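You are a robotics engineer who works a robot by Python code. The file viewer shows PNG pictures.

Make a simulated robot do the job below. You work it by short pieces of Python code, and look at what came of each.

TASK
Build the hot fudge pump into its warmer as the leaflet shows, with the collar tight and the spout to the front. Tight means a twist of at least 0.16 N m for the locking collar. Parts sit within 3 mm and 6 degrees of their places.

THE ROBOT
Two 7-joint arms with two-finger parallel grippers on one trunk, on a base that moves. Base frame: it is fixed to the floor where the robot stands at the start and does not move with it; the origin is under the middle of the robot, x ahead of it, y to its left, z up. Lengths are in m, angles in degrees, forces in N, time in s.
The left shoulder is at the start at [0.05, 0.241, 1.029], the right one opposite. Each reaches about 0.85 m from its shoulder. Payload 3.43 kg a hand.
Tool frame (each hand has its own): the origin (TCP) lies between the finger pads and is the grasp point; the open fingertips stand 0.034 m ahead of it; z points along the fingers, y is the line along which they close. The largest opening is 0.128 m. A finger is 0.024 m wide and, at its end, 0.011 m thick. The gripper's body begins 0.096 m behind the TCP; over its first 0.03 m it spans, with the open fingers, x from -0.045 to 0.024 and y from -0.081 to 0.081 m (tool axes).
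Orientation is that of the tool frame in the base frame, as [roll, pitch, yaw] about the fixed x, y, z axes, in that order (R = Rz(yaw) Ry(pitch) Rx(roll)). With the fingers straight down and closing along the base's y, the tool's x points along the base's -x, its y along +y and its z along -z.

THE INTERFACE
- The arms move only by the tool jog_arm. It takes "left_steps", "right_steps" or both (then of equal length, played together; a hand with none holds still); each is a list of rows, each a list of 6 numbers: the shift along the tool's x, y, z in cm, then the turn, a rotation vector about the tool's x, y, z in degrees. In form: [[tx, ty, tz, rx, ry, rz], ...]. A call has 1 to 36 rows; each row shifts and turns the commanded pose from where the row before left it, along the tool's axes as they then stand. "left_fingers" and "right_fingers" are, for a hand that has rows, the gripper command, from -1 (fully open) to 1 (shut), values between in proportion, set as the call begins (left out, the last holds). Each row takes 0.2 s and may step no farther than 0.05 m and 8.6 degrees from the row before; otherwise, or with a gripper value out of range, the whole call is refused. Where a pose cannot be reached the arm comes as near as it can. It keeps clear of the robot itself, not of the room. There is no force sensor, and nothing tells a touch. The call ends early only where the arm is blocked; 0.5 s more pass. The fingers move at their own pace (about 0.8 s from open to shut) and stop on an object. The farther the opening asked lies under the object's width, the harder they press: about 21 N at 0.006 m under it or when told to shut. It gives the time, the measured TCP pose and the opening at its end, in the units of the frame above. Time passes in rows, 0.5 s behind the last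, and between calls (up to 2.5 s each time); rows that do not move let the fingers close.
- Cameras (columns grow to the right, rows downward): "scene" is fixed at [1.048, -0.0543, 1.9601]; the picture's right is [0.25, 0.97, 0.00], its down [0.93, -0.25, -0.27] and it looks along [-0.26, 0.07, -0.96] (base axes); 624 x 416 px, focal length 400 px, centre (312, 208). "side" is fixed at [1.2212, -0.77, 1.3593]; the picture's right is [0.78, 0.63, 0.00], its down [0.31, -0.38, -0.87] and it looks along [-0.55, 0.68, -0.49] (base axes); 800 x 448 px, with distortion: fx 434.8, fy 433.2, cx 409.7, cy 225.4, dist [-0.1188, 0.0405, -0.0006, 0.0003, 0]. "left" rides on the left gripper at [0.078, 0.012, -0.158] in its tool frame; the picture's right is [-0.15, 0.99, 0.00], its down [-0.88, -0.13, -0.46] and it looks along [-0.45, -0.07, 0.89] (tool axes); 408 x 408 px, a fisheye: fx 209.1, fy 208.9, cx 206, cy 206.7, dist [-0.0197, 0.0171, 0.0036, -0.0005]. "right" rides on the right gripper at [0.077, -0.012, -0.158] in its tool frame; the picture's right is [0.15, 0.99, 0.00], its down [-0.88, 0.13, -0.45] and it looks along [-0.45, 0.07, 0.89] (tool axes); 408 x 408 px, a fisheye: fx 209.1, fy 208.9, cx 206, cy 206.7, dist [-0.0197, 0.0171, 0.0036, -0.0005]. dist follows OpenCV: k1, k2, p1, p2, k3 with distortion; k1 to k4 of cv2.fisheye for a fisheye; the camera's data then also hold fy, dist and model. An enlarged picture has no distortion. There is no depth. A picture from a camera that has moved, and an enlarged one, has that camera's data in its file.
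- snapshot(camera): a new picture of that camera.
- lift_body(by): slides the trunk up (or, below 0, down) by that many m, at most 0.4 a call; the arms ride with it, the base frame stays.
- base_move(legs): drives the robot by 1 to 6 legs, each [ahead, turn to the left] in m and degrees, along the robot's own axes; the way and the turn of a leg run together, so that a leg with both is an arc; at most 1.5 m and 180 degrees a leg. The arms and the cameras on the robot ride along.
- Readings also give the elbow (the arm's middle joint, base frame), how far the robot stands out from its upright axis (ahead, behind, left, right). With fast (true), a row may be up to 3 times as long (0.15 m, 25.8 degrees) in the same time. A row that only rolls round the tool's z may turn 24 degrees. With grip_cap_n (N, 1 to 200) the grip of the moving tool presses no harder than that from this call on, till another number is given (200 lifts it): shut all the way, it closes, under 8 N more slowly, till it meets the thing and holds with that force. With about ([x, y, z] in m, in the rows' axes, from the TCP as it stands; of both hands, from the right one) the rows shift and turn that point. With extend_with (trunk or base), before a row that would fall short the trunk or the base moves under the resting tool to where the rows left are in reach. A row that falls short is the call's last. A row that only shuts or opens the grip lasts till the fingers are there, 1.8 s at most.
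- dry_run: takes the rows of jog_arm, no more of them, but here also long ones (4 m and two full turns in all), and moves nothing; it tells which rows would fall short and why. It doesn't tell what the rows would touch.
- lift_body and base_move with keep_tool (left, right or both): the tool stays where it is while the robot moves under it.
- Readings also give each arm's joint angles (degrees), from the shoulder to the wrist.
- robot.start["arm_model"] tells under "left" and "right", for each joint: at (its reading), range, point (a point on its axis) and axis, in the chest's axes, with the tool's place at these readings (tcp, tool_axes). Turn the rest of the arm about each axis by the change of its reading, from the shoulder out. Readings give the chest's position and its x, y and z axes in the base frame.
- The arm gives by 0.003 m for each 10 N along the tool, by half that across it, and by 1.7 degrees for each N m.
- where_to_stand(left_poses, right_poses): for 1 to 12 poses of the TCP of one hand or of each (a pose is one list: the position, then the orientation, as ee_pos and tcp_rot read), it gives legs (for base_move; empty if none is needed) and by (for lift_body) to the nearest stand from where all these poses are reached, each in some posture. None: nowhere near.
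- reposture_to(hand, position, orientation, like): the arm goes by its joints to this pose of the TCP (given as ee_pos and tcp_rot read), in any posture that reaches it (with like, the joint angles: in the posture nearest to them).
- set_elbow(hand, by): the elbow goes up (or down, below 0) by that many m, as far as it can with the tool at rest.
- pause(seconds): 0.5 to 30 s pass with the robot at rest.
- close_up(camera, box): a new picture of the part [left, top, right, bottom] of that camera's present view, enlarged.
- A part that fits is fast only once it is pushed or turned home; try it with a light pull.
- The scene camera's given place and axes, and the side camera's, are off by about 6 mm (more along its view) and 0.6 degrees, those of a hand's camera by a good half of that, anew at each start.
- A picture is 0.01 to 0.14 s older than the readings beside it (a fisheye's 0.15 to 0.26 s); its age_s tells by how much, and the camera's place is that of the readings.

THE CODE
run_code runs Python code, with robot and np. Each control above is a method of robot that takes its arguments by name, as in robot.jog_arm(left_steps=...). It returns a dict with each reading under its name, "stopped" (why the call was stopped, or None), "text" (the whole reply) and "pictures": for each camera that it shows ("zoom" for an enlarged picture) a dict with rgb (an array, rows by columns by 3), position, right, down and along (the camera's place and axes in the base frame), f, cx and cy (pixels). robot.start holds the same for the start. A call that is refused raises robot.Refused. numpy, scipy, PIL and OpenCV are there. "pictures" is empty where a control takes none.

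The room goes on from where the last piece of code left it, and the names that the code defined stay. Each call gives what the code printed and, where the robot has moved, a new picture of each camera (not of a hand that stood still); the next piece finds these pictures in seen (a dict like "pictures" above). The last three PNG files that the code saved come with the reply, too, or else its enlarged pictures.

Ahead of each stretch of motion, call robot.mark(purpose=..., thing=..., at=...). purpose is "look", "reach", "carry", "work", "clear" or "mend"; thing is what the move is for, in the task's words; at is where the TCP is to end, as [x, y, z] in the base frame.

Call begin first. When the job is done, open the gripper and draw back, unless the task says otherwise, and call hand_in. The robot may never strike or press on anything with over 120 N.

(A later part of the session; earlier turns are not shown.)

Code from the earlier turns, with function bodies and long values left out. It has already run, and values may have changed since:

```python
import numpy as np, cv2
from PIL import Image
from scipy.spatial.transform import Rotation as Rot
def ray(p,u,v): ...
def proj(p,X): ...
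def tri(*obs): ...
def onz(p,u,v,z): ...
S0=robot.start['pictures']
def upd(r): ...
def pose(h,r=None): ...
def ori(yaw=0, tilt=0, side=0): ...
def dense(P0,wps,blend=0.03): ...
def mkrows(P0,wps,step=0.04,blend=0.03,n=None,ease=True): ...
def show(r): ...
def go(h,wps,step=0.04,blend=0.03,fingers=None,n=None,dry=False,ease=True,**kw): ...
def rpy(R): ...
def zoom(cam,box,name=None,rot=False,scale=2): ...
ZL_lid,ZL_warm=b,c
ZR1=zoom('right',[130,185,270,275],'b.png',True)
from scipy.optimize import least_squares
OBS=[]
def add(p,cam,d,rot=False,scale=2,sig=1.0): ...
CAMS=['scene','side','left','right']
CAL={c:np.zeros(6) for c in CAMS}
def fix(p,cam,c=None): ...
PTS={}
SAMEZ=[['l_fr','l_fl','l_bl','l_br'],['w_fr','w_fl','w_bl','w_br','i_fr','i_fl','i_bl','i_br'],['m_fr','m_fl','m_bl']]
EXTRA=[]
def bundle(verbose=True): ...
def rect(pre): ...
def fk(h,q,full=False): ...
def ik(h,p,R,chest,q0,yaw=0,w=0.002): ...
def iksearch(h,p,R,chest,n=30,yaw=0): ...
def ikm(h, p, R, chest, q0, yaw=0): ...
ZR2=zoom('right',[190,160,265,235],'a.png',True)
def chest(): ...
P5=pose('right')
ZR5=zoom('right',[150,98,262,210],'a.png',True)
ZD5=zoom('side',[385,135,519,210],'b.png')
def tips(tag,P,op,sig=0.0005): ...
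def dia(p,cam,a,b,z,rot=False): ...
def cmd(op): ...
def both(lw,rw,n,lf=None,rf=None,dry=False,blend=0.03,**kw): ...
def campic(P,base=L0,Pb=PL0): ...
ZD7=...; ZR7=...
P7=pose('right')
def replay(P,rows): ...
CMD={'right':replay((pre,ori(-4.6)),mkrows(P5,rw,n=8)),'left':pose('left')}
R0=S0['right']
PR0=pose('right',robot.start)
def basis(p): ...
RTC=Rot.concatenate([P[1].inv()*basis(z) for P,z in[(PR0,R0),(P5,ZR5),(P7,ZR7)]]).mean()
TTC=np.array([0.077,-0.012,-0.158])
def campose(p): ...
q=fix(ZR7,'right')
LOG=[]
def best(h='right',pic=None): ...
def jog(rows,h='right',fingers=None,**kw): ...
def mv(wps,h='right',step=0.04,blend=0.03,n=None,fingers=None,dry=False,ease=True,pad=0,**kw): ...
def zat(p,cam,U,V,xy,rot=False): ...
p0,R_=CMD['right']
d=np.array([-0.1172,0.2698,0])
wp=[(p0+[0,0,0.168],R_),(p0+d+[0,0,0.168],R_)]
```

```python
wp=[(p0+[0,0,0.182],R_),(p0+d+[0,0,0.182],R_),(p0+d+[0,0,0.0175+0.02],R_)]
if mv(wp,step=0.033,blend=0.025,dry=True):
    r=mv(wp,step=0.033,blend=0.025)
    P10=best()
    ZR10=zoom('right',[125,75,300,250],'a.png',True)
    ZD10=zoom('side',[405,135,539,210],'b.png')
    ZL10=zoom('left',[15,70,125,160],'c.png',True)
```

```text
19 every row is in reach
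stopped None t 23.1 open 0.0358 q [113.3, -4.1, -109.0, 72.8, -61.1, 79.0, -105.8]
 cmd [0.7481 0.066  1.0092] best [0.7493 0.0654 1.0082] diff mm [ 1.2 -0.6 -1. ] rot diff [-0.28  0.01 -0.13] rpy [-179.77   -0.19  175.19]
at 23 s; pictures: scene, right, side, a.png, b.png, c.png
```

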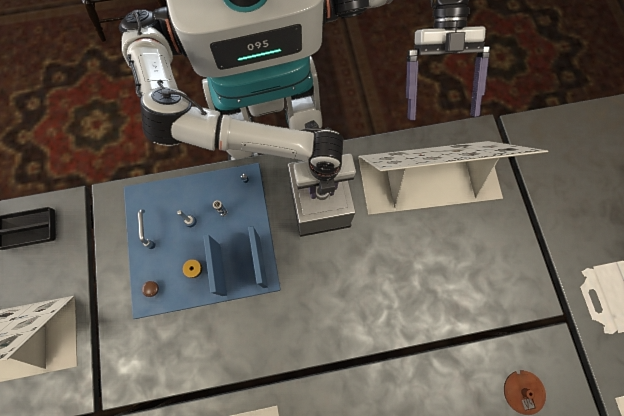

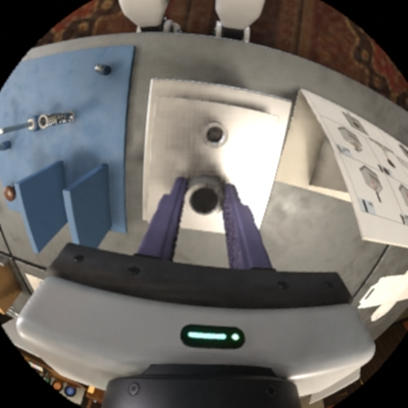

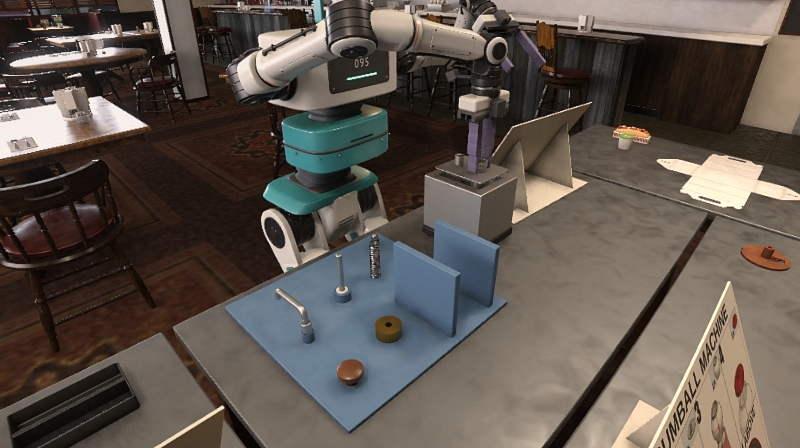

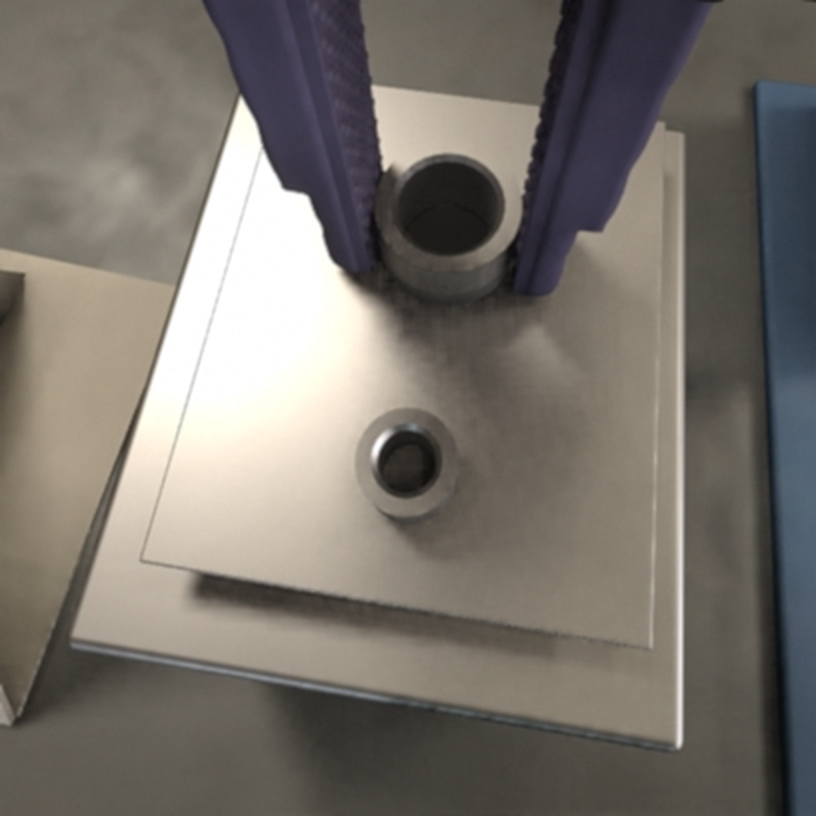

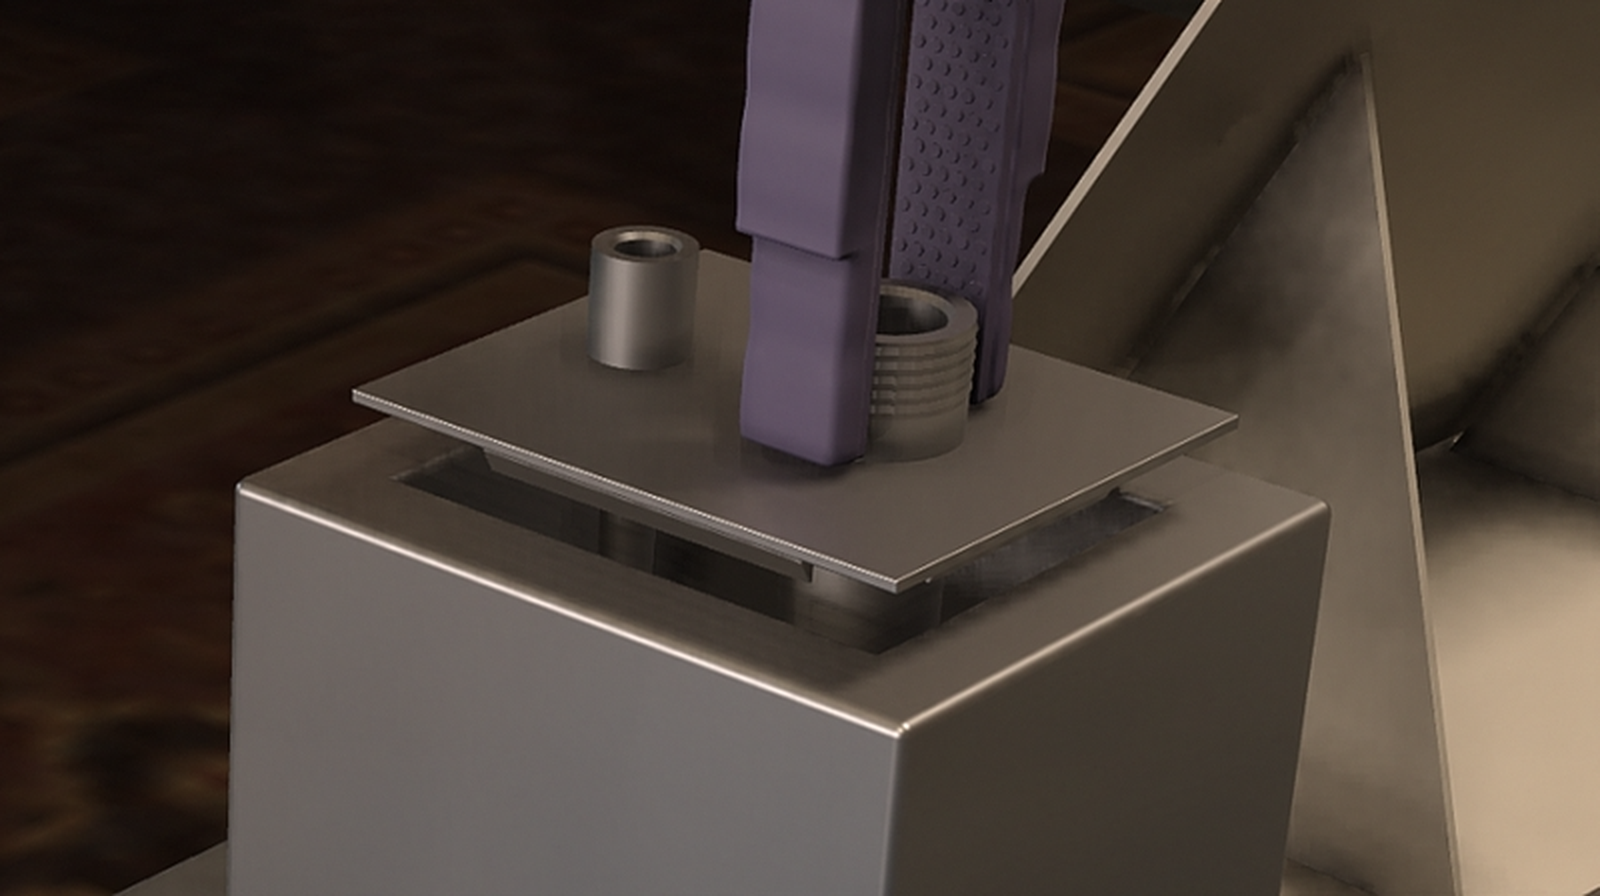

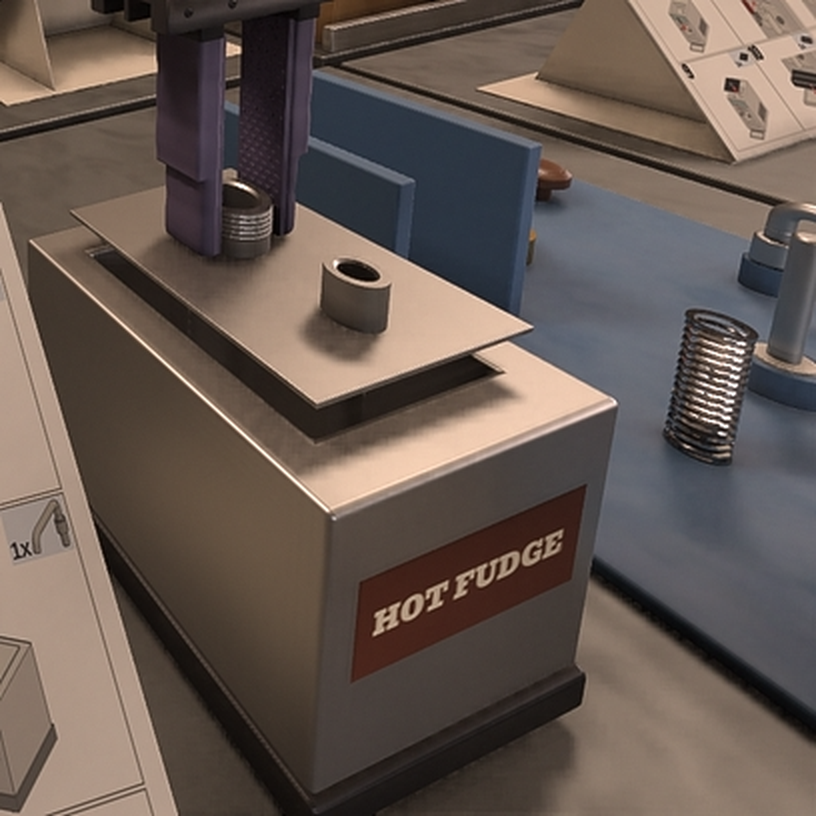

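```python
# bundle with one unknown pose per hand picture; fingertips are fixed in the tool frame
HP={}   # key -> (p,R) prior pose of the right tool
def key(p):return tuple(np.round(p['position'],4))
def reg(p,P):
    C=campose(p);HP[key(p)]=((P[0]+C[0])/2,Rot.concatenate([P[1],C[1]]).mean())
reg(ZR1,PR0);HP[key(ZR2)]=campose(ZR2);reg(ZR5,P5);reg(ZR7,P7);HP[key(ZR10)]=P10
TOOLP={}  # point name -> (pose key, xyz in tool frame, sign of y)
def tipset(tag,pic,op):
    for k,(x,y) in {'Lf':(-1,1),'Ln':(1,1),'Rf':(-1,-1),'Rn':(1,-1)}.items():
        TOOLP[tag+'_'+k]=(key(pic),np.array([0.012*x,op/2*y,0.034]),np.array([x,y]))
tipset('t5',ZR5,0.128);tipset('t7',ZR7,0.0604);tipset('t10',ZR10,0.0358)
EXTRA.clear()
for k in list(PTS):
    if k.startswith('t5'):del PTS[k]
LJ={};TD=np.zeros(2)
def rcam(p,P=None,c=None):
    P=P or HP[key(p)];q=dict(p);q['position']=P[0]+P[1].apply(TTC)
    q['right'],q['down'],q['along']=(P[1]*RTC).as_matrix().T
    return fix(q,'right',c)
HPE={}
def cam(p,name):
    if name=='right': return rcam(p,HPE.get(key(p)) or HP.get(key(p)) or campose(p))
    if name=='left': return fix(p,'left',CAL['left']+LJ.get(key(p),0))
    return fix(p,name)
def bundle(verbose=True,showp=None):
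    global TD
    names=sorted({o[2] for o in OBS if o[2] not in TOOLP})
    for n in names:
        if n not in PTS:
            ob=[(cam(o[0],o[1]),o[3],o[4]) for o in OBS if o[2]==n]
            PTS[n]=tri(*ob)[0] if len(ob)>1 else onz(*ob[0],0.95)
    rk=list(HP);lk=sorted({key(o[0]) for o in OBS if o[1]=='left'})
    x0=np.r_[np.concatenate([CAL[c] for c in CAMS]),np.concatenate([PTS[n] for n in names]),np.zeros(6*len(rk)+6*len(lk)),TD]
    groups={}
    for i,o in enumerate(OBS): groups.setdefault(id(o[0]),[]).append(i)
    uv0=np.array([o[3:5] for o in OBS]);sg0=np.array([[o[5]] for o in OBS])
    def unpack(x):
        C={c:x[6*i:6*i+6] for i,c in enumerate(CAMS)};P={n:x[24+3*i:27+3*i] for i,n in enumerate(names)}
        J=x[24+3*len(names):-2].reshape(-1,6);td=x[-2:]
        H={k:(HP[k][0]+J[i,:3],Rot.from_rotvec(J[i,3:])*HP[k][1]) for i,k in enumerate(rk)}
        L={k:J[len(rk)+i] for i,k in enumerate(lk)}
        for n,(k,X,s) in TOOLP.items():P[n]=H[k][0]+H[k][1].apply(X+np.r_[s*td,0])
        return C,P,J,H,L,td
    def res(x):
        C,P,J,H,L,td=unpack(x);out=np.zeros((len(OBS),2))
        for g in groups.values():
            p,cn=OBS[g[0]][:2]
            q=rcam(p,H[key(p)],C['right']) if cn=='right' else fix(p,cn,C[cn]+(L[key(p)] if cn=='left' else 0))
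            out[g]=proj(q,[P[OBS[i][2]] for i in g])
        o=[((out-uv0)/sg0).ravel()]
        for c in CAMS:
            k=1 if c in('scene','side') else 0.55
            o.append(C[c]/(k*np.array([.005,.005,.01,.008,.008,.008])))
        o.append((J[:len(rk)]/np.array([.0007]*3+[.0012]*3)).ravel())
        o.append((J[len(rk):]/np.array([.0012]*3+[.002]*3)).ravel());o.append(td/0.001)
        for g in SAMEZ:
            z=np.array([P[n][2] for n in g if n in P]);o.append((z-z.mean())/0.0003)
        for e in EXTRA:o.append(np.atleast_1d(e(P)))
        return np.concatenate(o)
    s=least_squares(res,x0,x_scale=0.001,loss='soft_l1',f_scale=2,max_nfev=12)
    C,P,J,H,L,td=unpack(s.x);CAL.update({k:v.copy() for k,v in C.items()});PTS.update({k:v.copy() for k,v in P.items()});HPE.update(H);LJ.update(L);TD=td.copy()
    rr=res(s.x)[:2*len(OBS)].reshape(-1,2)
    sg=np.sqrt(np.diag(np.linalg.inv(s.jac.T@s.jac)))
    if verbose:
        print('rms',np.sqrt((rr**2).mean()),'td',td)
        for o,e in zip(OBS,rr):
            if np.abs(e).max()>1.8:print('  big',o[1],o[2],e)
        for c in CAMS:print(c,CAL[c][:3]*1000,np.degrees(CAL[c][3:]))
        print('pose shifts mm',np.round(J[:,:3]*1000,1).tolist())
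        for i,n in enumerate(names):
            if showp is None or any(n.startswith(a) for a in showp):print(n,PTS[n],np.round(sg[24+3*i:27+3*i]*1000,1))
add(ZR7,'right',{'neck0':(414,338),'sock0':(352,700),'t7_Ln':(236,416),'t7_Rn':(567,464),'t7_Lf':(259,314)},rot=True,sig=1.3)
add(ZD7,'side',{'t7_Lf':(1020,549),'t7_Rf':(766,712)},sig=1.5)
add(ZR10,'right',{'h_fl':(141,560),'h_fr':(652,647),'h_br':(665,123),'h_sock':(406,461),'w_fl':(69,647),'w_fr':(683,750),'w_br':(685,132),'t10_Ln':(371,270),'t10_Rn':(514,293),'m_bl':(757,82)},rot=True,sig=1.3)
add(ZD10,'side',{'h_fr':(353,391),'h_br':(896,582),'h_bl':(1238,416),'h_fl':(703,248),'h_sock':(646,243),'t10_Rf':(863,456)})
add(ZL10,'left',{'h_fl':(319,405),'h_fr':(533,326),'h_bl':(69,211),'h_sock':(357,268),'w_fl':(332,515),'w_fr':(618,402),'w_bl':(28,241),'i_fl':(317,442),'i_fr':(505,372),'i_bl':(83,250),'spring':(722,324)},rot=True)
import time;t=time.time()
bundle(showp=['h_','neck','sock','ball','spring','rod','collar','pist']);print(time.time()-t)
for k in 'lhwi':rect(k)
print(HPE[key(ZR10)][0])
```

```text
rms 0.4735778930663507 td [-0.0005  0.0011]
  big side i_bl [ 2.3208 -0.622 ]
  big right t7_Lf [0.0046 1.8254]
  big right w_fl [0.1533 1.9406]
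  big left i_bl [-1.9565 -1.3248]
scene [2.5827 1.4818 8.0759] [0.5018 0.5849 0.8059]
side [-1.0395  0.2166 -2.7244] [-0.0057 -0.0966 -0.3146]
left [-5.1882 -1.9855  0.9045] [ 0.0447 -0.282  -0.1809]
right [ 1.8791 -2.5161 -2.5495] [ 0.1465 -0.0388 -0.0253]
pose shifts mm [[-0.2, -0.2, -0.2], [0.1, -0.5, 0.7], [-0.9, 1.3, -0.2], [-0.0, 0.2, 0.2], [1.1, -0.3, -0.2], [-0.3, -0.0, -0.3], [-0.5, -0.3, 0.3]]
ball [ 0.59   -0.1287  0.8181] [0.9 0.9 1.1]
collar [ 0.8176 -0.3346  0.8128] [0.7 0.7 0.9]
h_bl [0.8031 0.1189 0.9705] [1.  1.5 0.8]
h_br [0.7933 0.0028 0.9712] [0.7 0.9 0.7]
h_fl [0.6682 0.1301 0.9707] [0.8 0.9 0.8]
h_fr [0.6588 0.0146 0.971 ] [0.7 0.7 0.7]
h_sock [0.6911 0.0703 0.9945] [0.7 0.8 0.7]
neck0 [ 0.8652 -0.2019  0.9596] [0.5 0.5 0.6]
pist [ 0.6752 -0.3164  0.8107] [1.  0.9 1.1]
rod [ 0.675  -0.3165  0.8963] [0.8 0.8 0.9]
sock0 [ 0.8054 -0.1968  0.9576] [0.5 0.5 0.6]
spring [ 0.6739 -0.2159  0.8755] [0.8 0.7 0.9]
7.395186901092529
l centre [ 0.8453 -0.2002  0.9343] len 0.13538904190740628 0.11564172872635335 yaw -4.676414944021546 -4.823025887483009
h centre [0.7309 0.0666 0.9708] len 0.1351858822186688 0.11618687915744182 yaw -4.877164298493701 -4.7516507670523005
w centre [0.7272 0.0705 0.949 ] len 0.16728496601506948 0.1481672058584398 yaw -4.7184699922536835 -4.718050996263642
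i centre [0.7274 0.0706 0.9492] len 0.12360358599360567 0.10327652703702947 yaw -4.819852990714526 -4.568192671438878
[0.7504 0.0651 1.008 ]
at 23 s; pictures: none, as the robot has not moved
```

```python
def overlay(p,cn,pts,name,rot=False,scale=2,lines=()):
    im=Image.fromarray(p['rgb']);H,W=p['rgb'].shape[:2]
    if rot: im=im.rotate(180)
    a=np.array(im.resize((W*scale,H*scale),Image.LANCZOS));q=cam(p,cn)
    def px(X):
        uv=proj(q,X)
        if rot:uv=np.array([W,H])-uv
        return uv*scale-0.5
    if len(pts):
        for u,v in px(pts):cv2.circle(a,(int(u*16),int(v*16)),48,(255,0,0),1,cv2.LINE_AA,4)
    for L_,col in lines:
        cv2.polylines(a,[(px(L_)*16).astype(np.int32)],False,col,1,cv2.LINE_AA,4)
    Image.fromarray(a).save(name)
ZS10=zoom('scene',[270,160,375,230])
overlay(ZS10,'scene',[PTS[k] for k in['h_bl','h_br','h_fl','h_fr','w_bl','w_br']],'a.png')
```

```text
at 23 s; pictures: a.png
```

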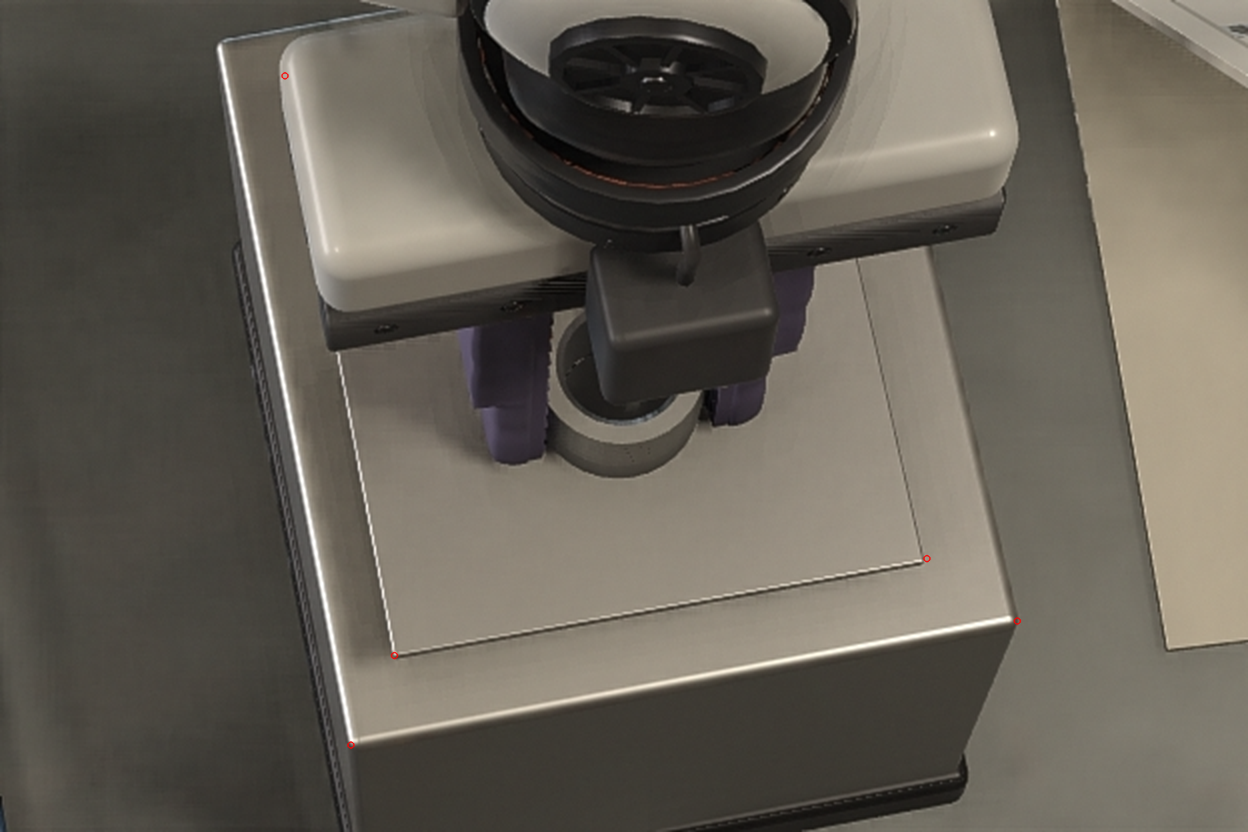

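```python
p,R_=CMD['right']
robot.mark(purpose='carry',thing='pump body with lid',at=[float(x) for x in p+[-0.0036,0.004,-0.02]])
r=mv([(p+[-0.0036,0.0041,-0.006],R_),(p+[-0.0036,0.0041,-0.0202],R_)],step=0.006,blend=0.002)
P11=best()
ZD11=zoom('side',[405,135,539,210],'b.png')
ZS11=zoom('scene',[270,160,375,230],'a.png')
```

```text
stopped None t 24.2 open 0.0358 q [112.0, -4.5, -109.8, 74.1, -62.3, 77.0, -104.2]
 cmd [0.7445 0.0701 0.989 ] best [0.7452 0.0691 0.9921] diff mm [ 0.7 -1.   3.1] rot diff [-0.05 -0.1  -0.29] rpy [179.99  -0.09 175.04]
at 24 s; pictures: scene, right, side, b.png, a.png
```

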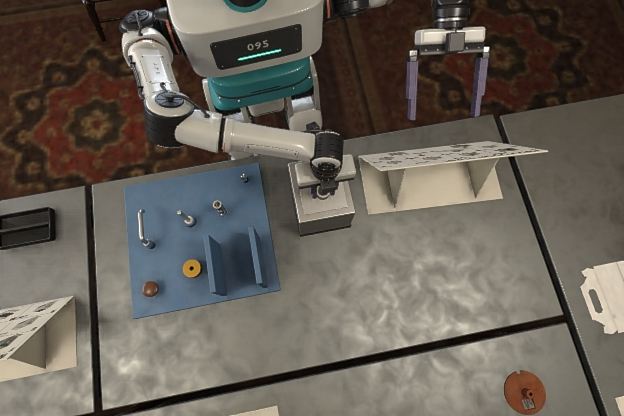

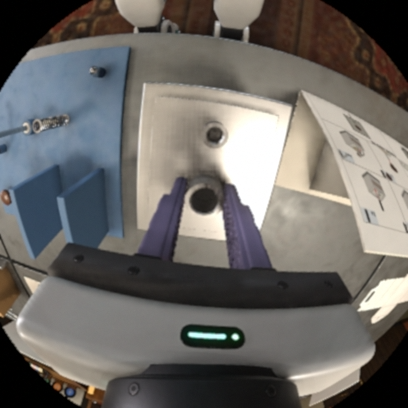

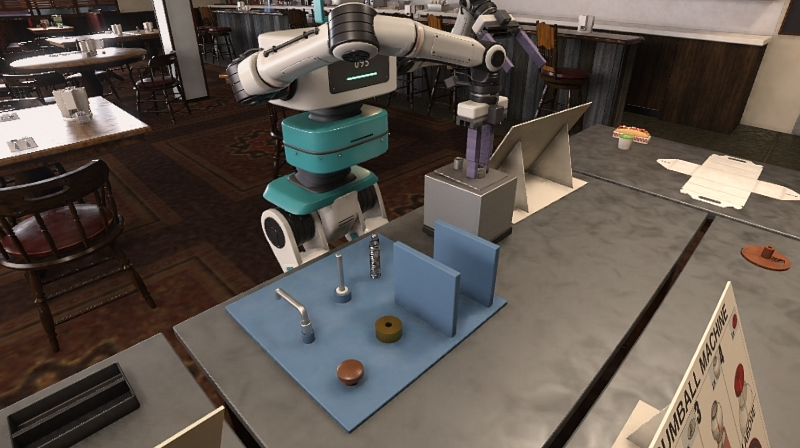

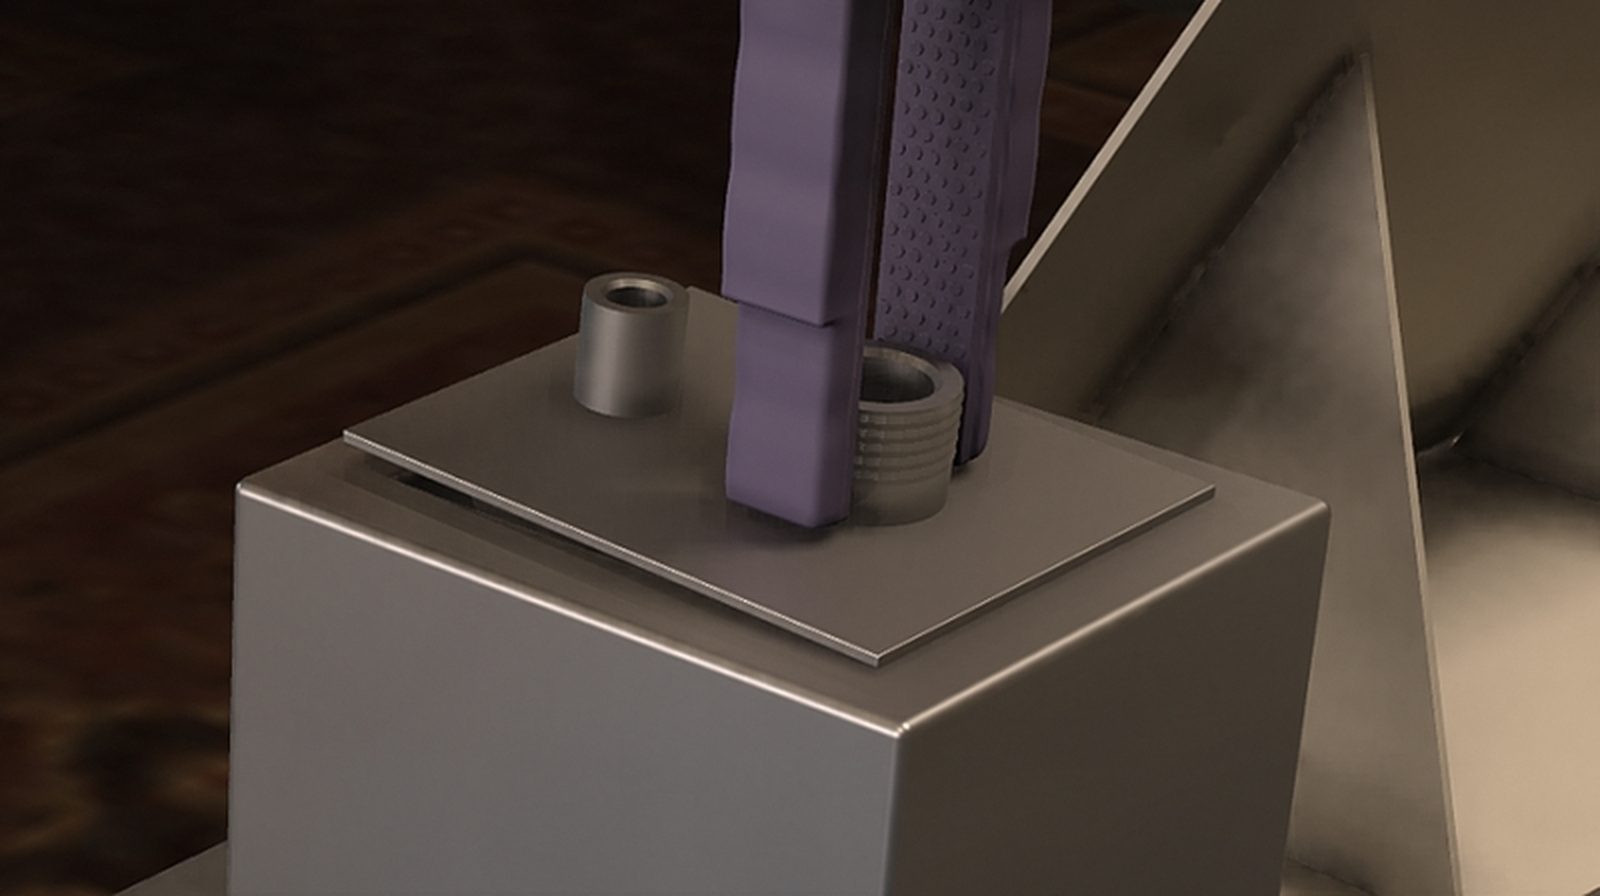

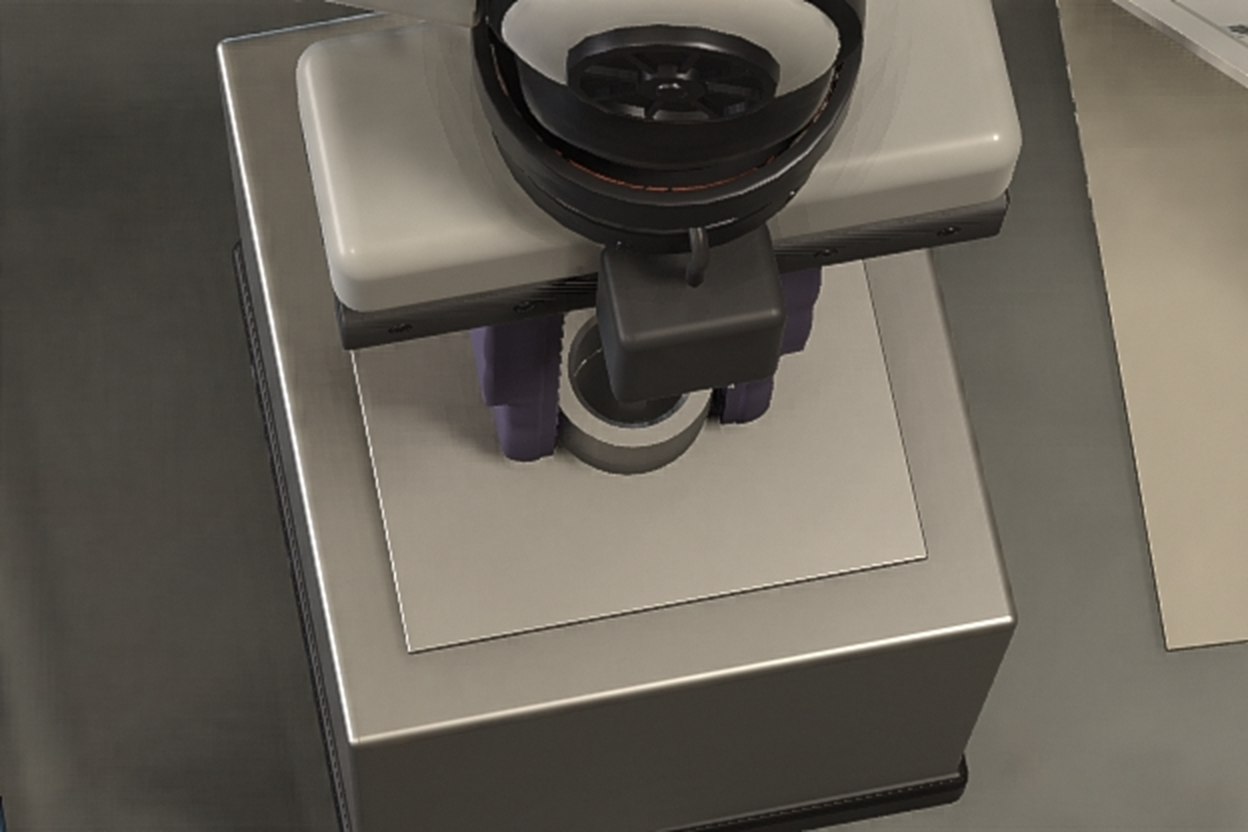

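```python
ZL11=zoom('left',[15,80,115,160],'c.png',True)
ZR11=zoom('right',[125,75,300,250],'a.png',True)
for k,(a,b) in {'br':((876,657),(409,652)),'bl':((1214,487),(927,557))}.items():
    print(k,tri((cam(ZD11,'side'),a[0]/2,a[1]/2),(cam(ZS11,'scene'),b[0]/2,b[1]/2)))
c0=PTS['w_fr']*0+[0.7273,0.0705,0.9512];RY=Rot.from_euler('z',-4.72,degrees=True)
print('seat corners',c0+RY.apply([[.068,-.058,0],[.068,.058,0],[-.068,-.058,0],[-.068,.058,0]]))
```

```text
br (array([0.7884, 0.007 , 0.9527]), [0.0002133466154354939, 0.00021334661543544574])
bl (array([0.7983, 0.1221, 0.9527]), [2.722844857532668e-05, 2.7228448575000774e-05])
seat corners [[0.7903 0.0071 0.9512]
 [0.7998 0.1227 0.9512]
 [0.6548 0.0183 0.9512]
 [0.6643 0.1339 0.9512]]
at 24 s; pictures: c.png, a.png
```

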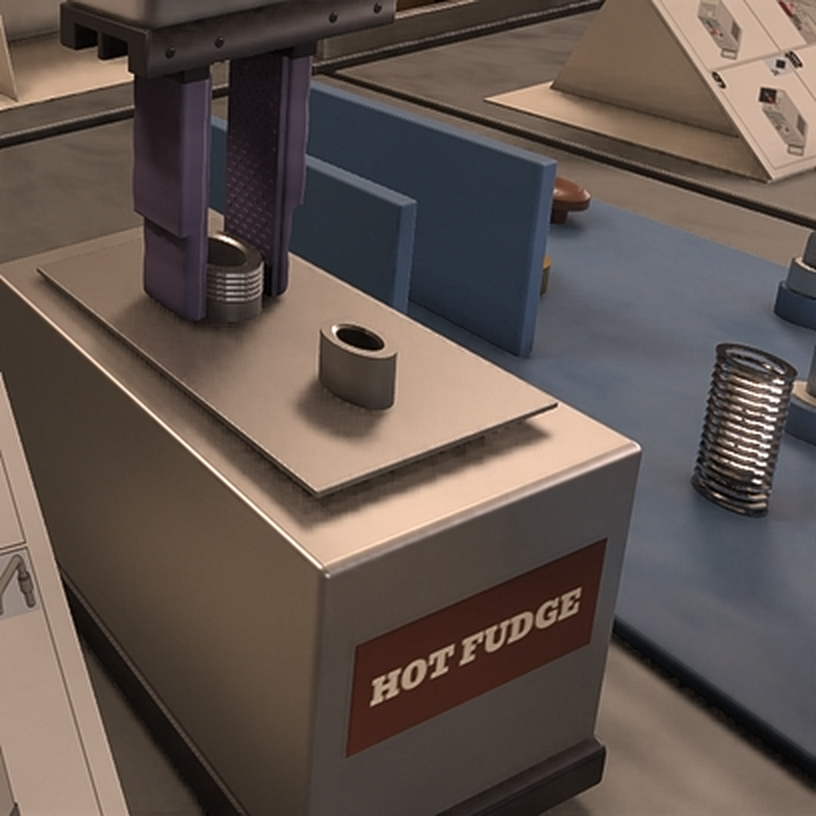

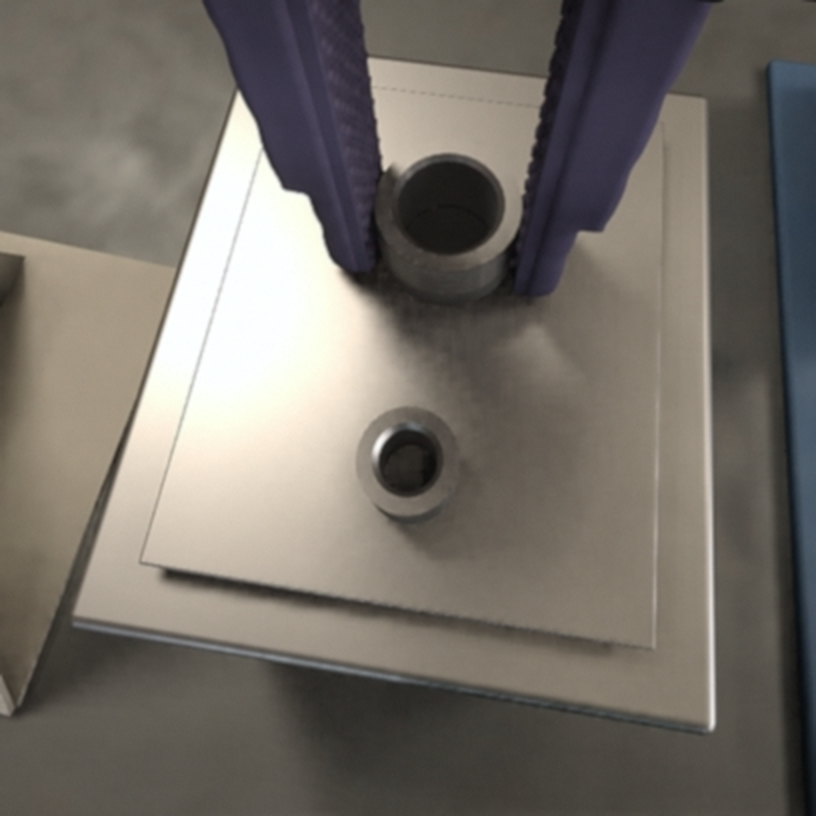

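```python
p,R_=CMD['right']
robot.mark(purpose='mend',thing='pump body with lid',at=[float(x) for x in p+[0.0015,0,-0.001]])
r=mv([(p+[0.0016,0.0001,0.003],R_),(p+[0.0016,0.0001,-0.001],R_)],n=3,blend=0.001,ease=False)
ZD11=zoom('side',[405,135,539,210],'b.png')
ZS11=zoom('scene',[270,160,375,230],'a.png')
```

```text
stopped None t 25.1 open 0.0358 q [111.9, -4.6, -109.8, 73.9, -62.4, 77.0, -104.2]
 cmd [0.7461 0.0702 0.988 ] best [0.7448 0.0711 0.9909] diff mm [-1.4  0.9  2.9] rot diff [-0.09 -0.28 -0.26] rpy [-179.99    0.08  175.06]
at 25 s; pictures: scene, side, b.png, a.png
```

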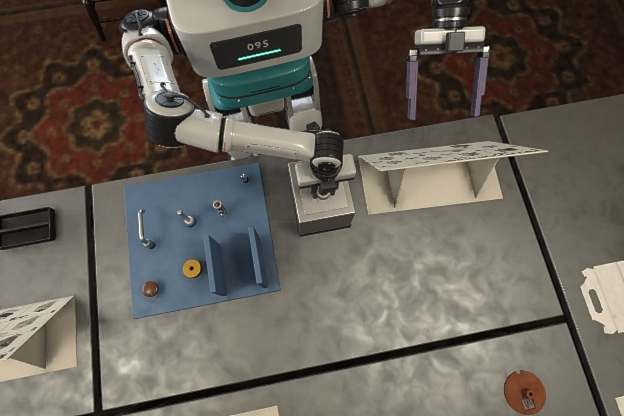

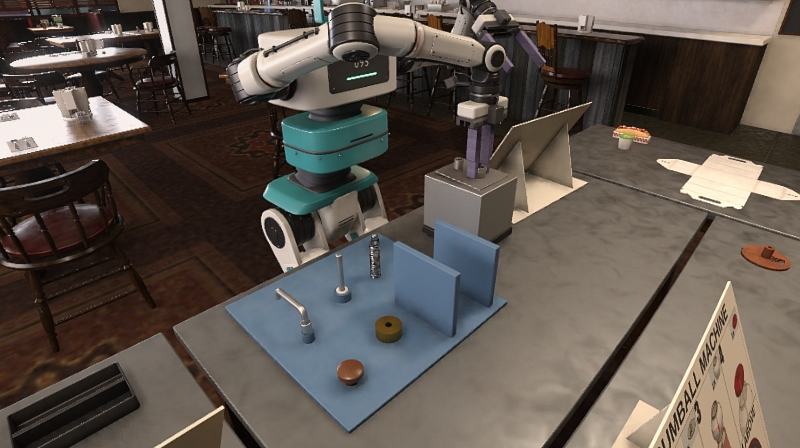

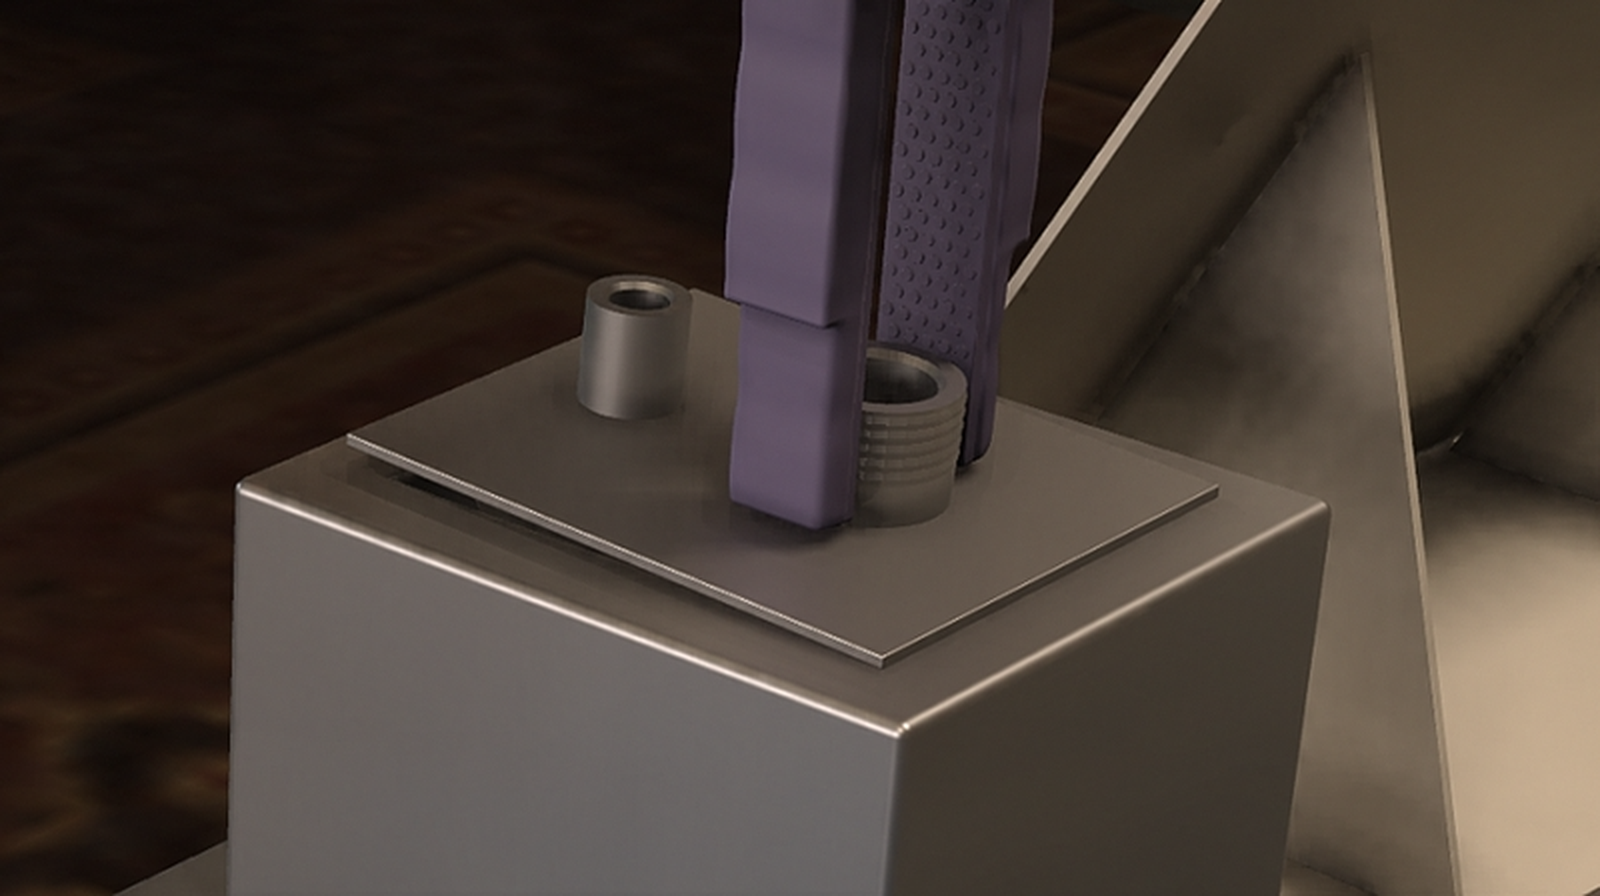

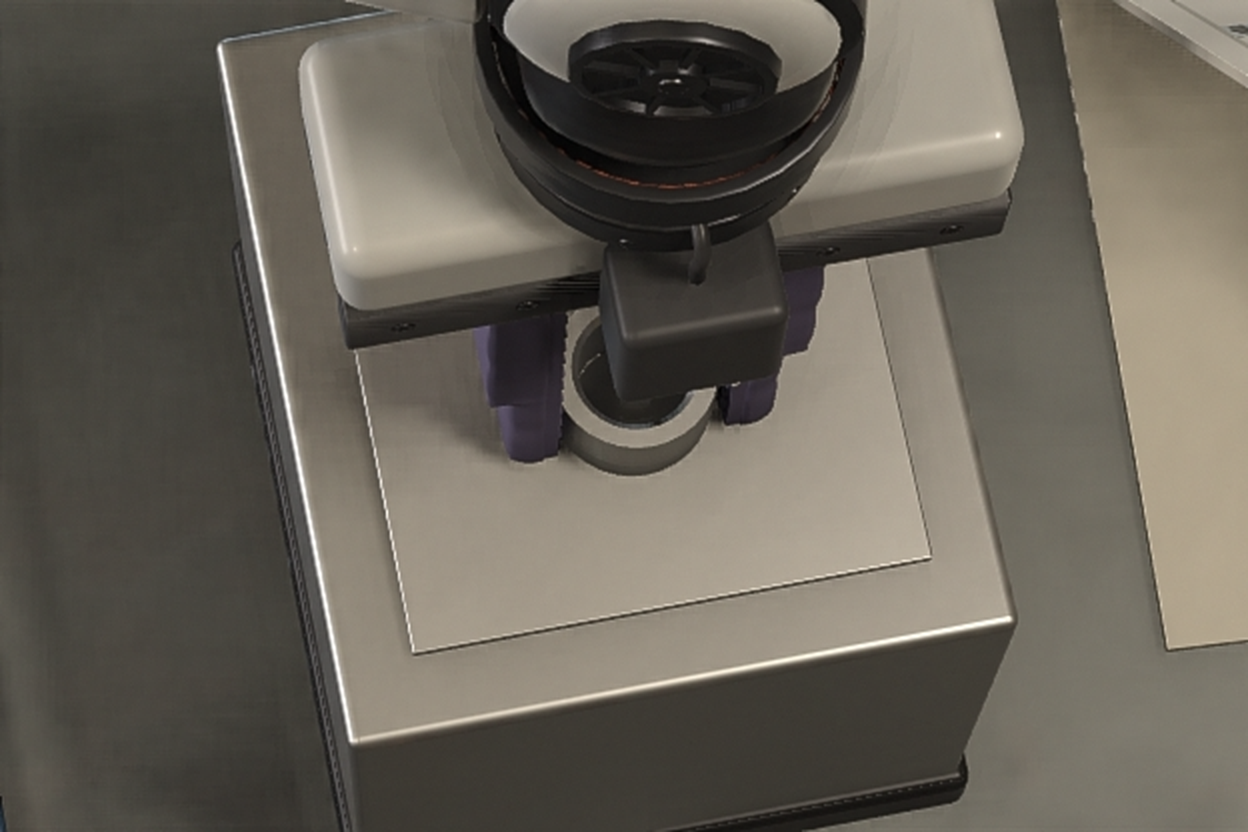

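```python
ZL12=zoom('left',[25,85,105,135],'c.png',True)
for k,(a,b) in {'br':((881,657),(413,653)),'bl':((1218,488),(931,558))}.items():
    print(k,tri((cam(ZD11,'side'),a[0]/2,a[1]/2),(cam(ZS11,'scene'),b[0]/2,b[1]/2)))
q=cam(ZL11,'left')
print('fr',tri((cam(ZD11,'side'),344/2,432/2),(q,408-557/2,408-404/2)))
print('fl',tri((cam(ZD11,'side'),689/2,287/2),(q,408-318/2,408-493/2)))
print('bl',tri((cam(ZD11,'side'),1214/2,487/2),(q,408-37/2,408-268/2)))
ZD12=zoom('side',[420,160,490,200],'b.png')
```

```text
br (array([0.7889, 0.0079, 0.9526]), [0.0001207100676024112, 0.00012071006760269124])
bl (array([0.7987, 0.123 , 0.9523]), [3.841546960703273e-05, 3.8415469607193366e-05])
fr (array([0.6521, 0.0203, 0.9587]), [0.0005107028866604072, 0.0005107028866603097])
fl (array([0.662 , 0.1345, 0.9591]), [0.000430233774495575, 0.00043023377449551885])
bl (array([0.7991, 0.1202, 0.9535]), [3.4137560548635566e-05, 3.413756054892566e-05])
at 25 s; pictures: c.png, b.png
```

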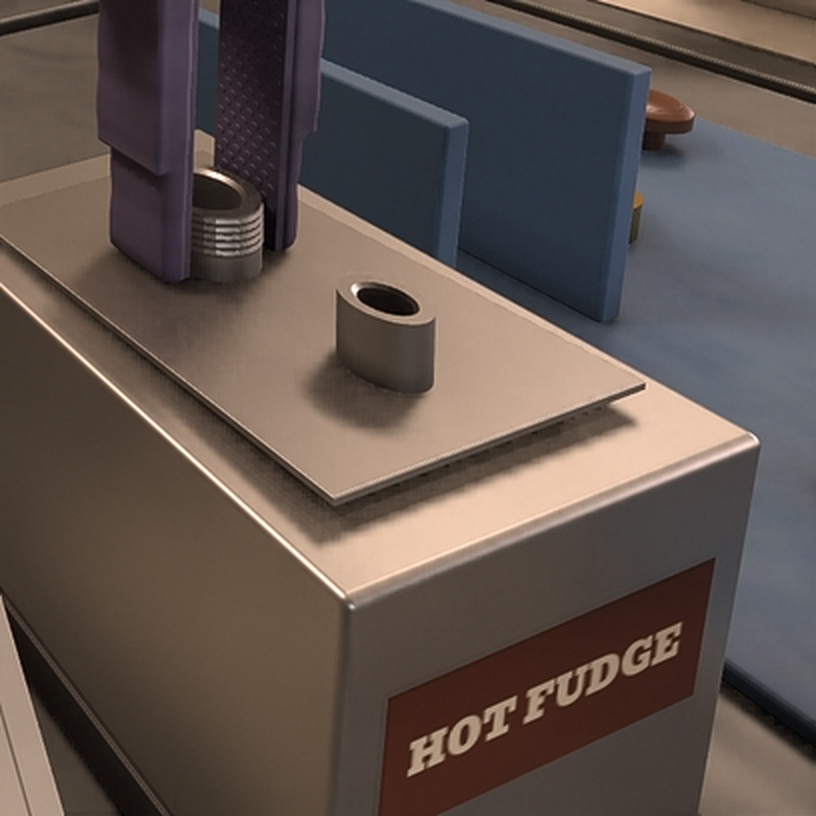

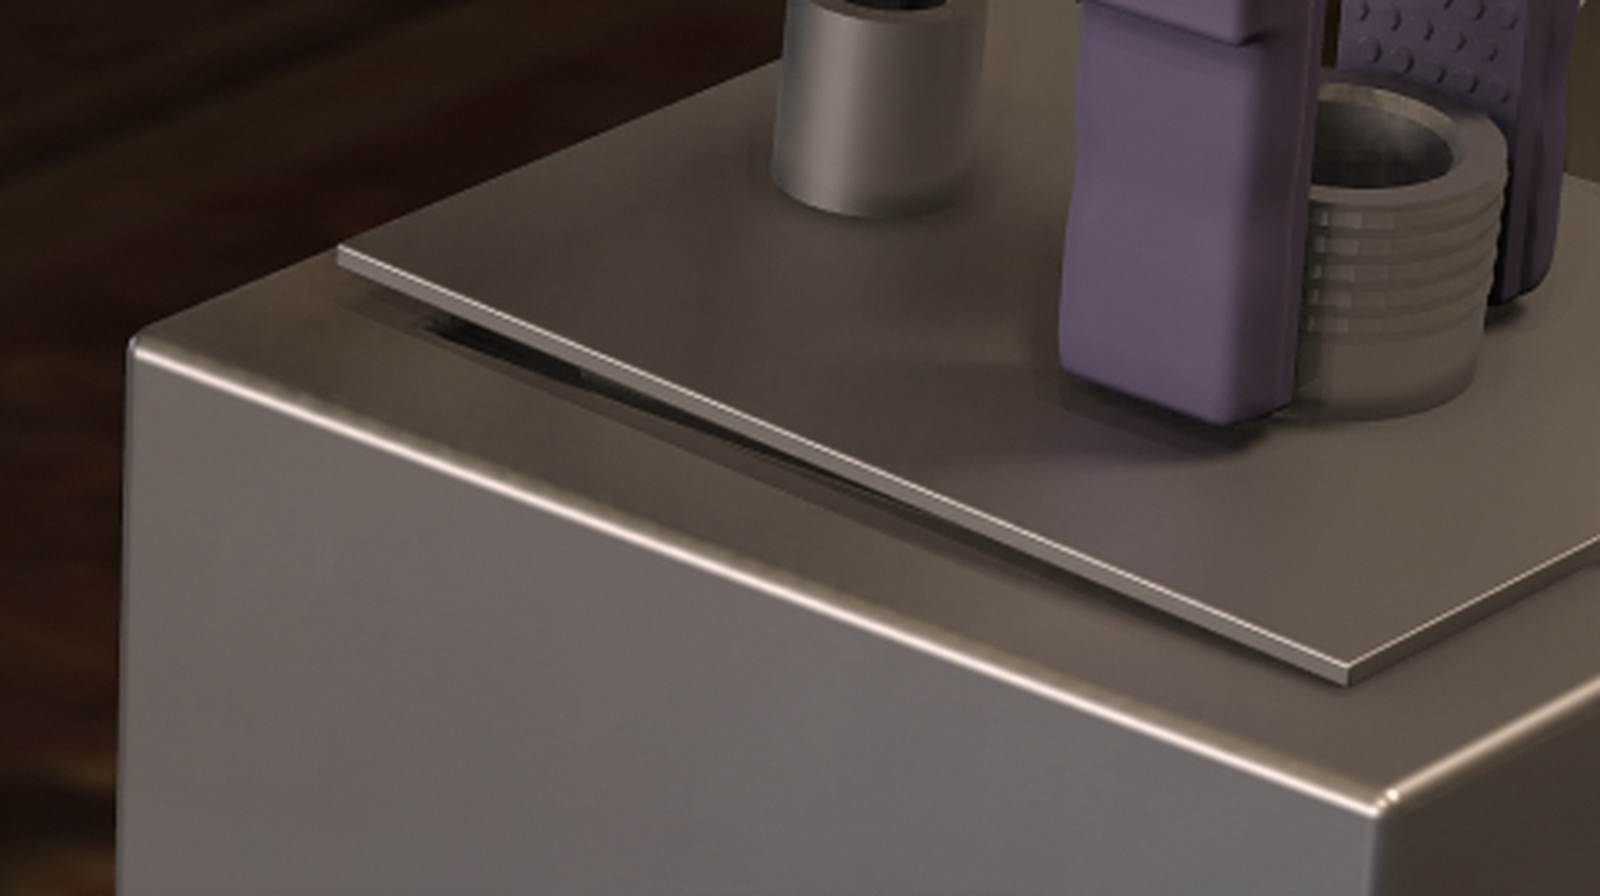

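```python
p,R_=CMD['right']
R2=Rot.from_rotvec(np.radians(2.3)*RY.apply([0,-1,0]))*R_   # front of the lid comes down
piv=np.array([0,0,0.037])   # lid plate under the TCP
tp=p+R_.apply(piv)-R2.apply(piv)
print(R2.apply([0.08,0,0])-R_.apply([0.08,0,0]),tp-p)
r=mv([(tp+[0.0005,-0.0005,0.0105],R2)],n=3)
ZD11=zoom('side',[405,135,539,210],'b.png')
ZS11=zoom('scene',[270,160,375,230],'a.png')
ZL11=zoom('left',[15,80,115,160],'c.png',True)
```

```text
[ 0.0001 -0.     -0.0032] [-0.0015  0.0001 -0.    ]
stopped None t 26.2 open 0.0358 q [113.6, -3.8, -109.4, 76.7, -63.2, 76.2, -102.3]
 cmd [0.7451 0.0698 0.9985] best [0.7439 0.0679 0.9999] diff mm [-1.2 -1.9  1.4] rot diff [ 0.22  0.33 -0.36] rpy [179.76   1.75 174.96]
at 26 s; pictures: scene, right, side, b.png, a.png, c.png
```

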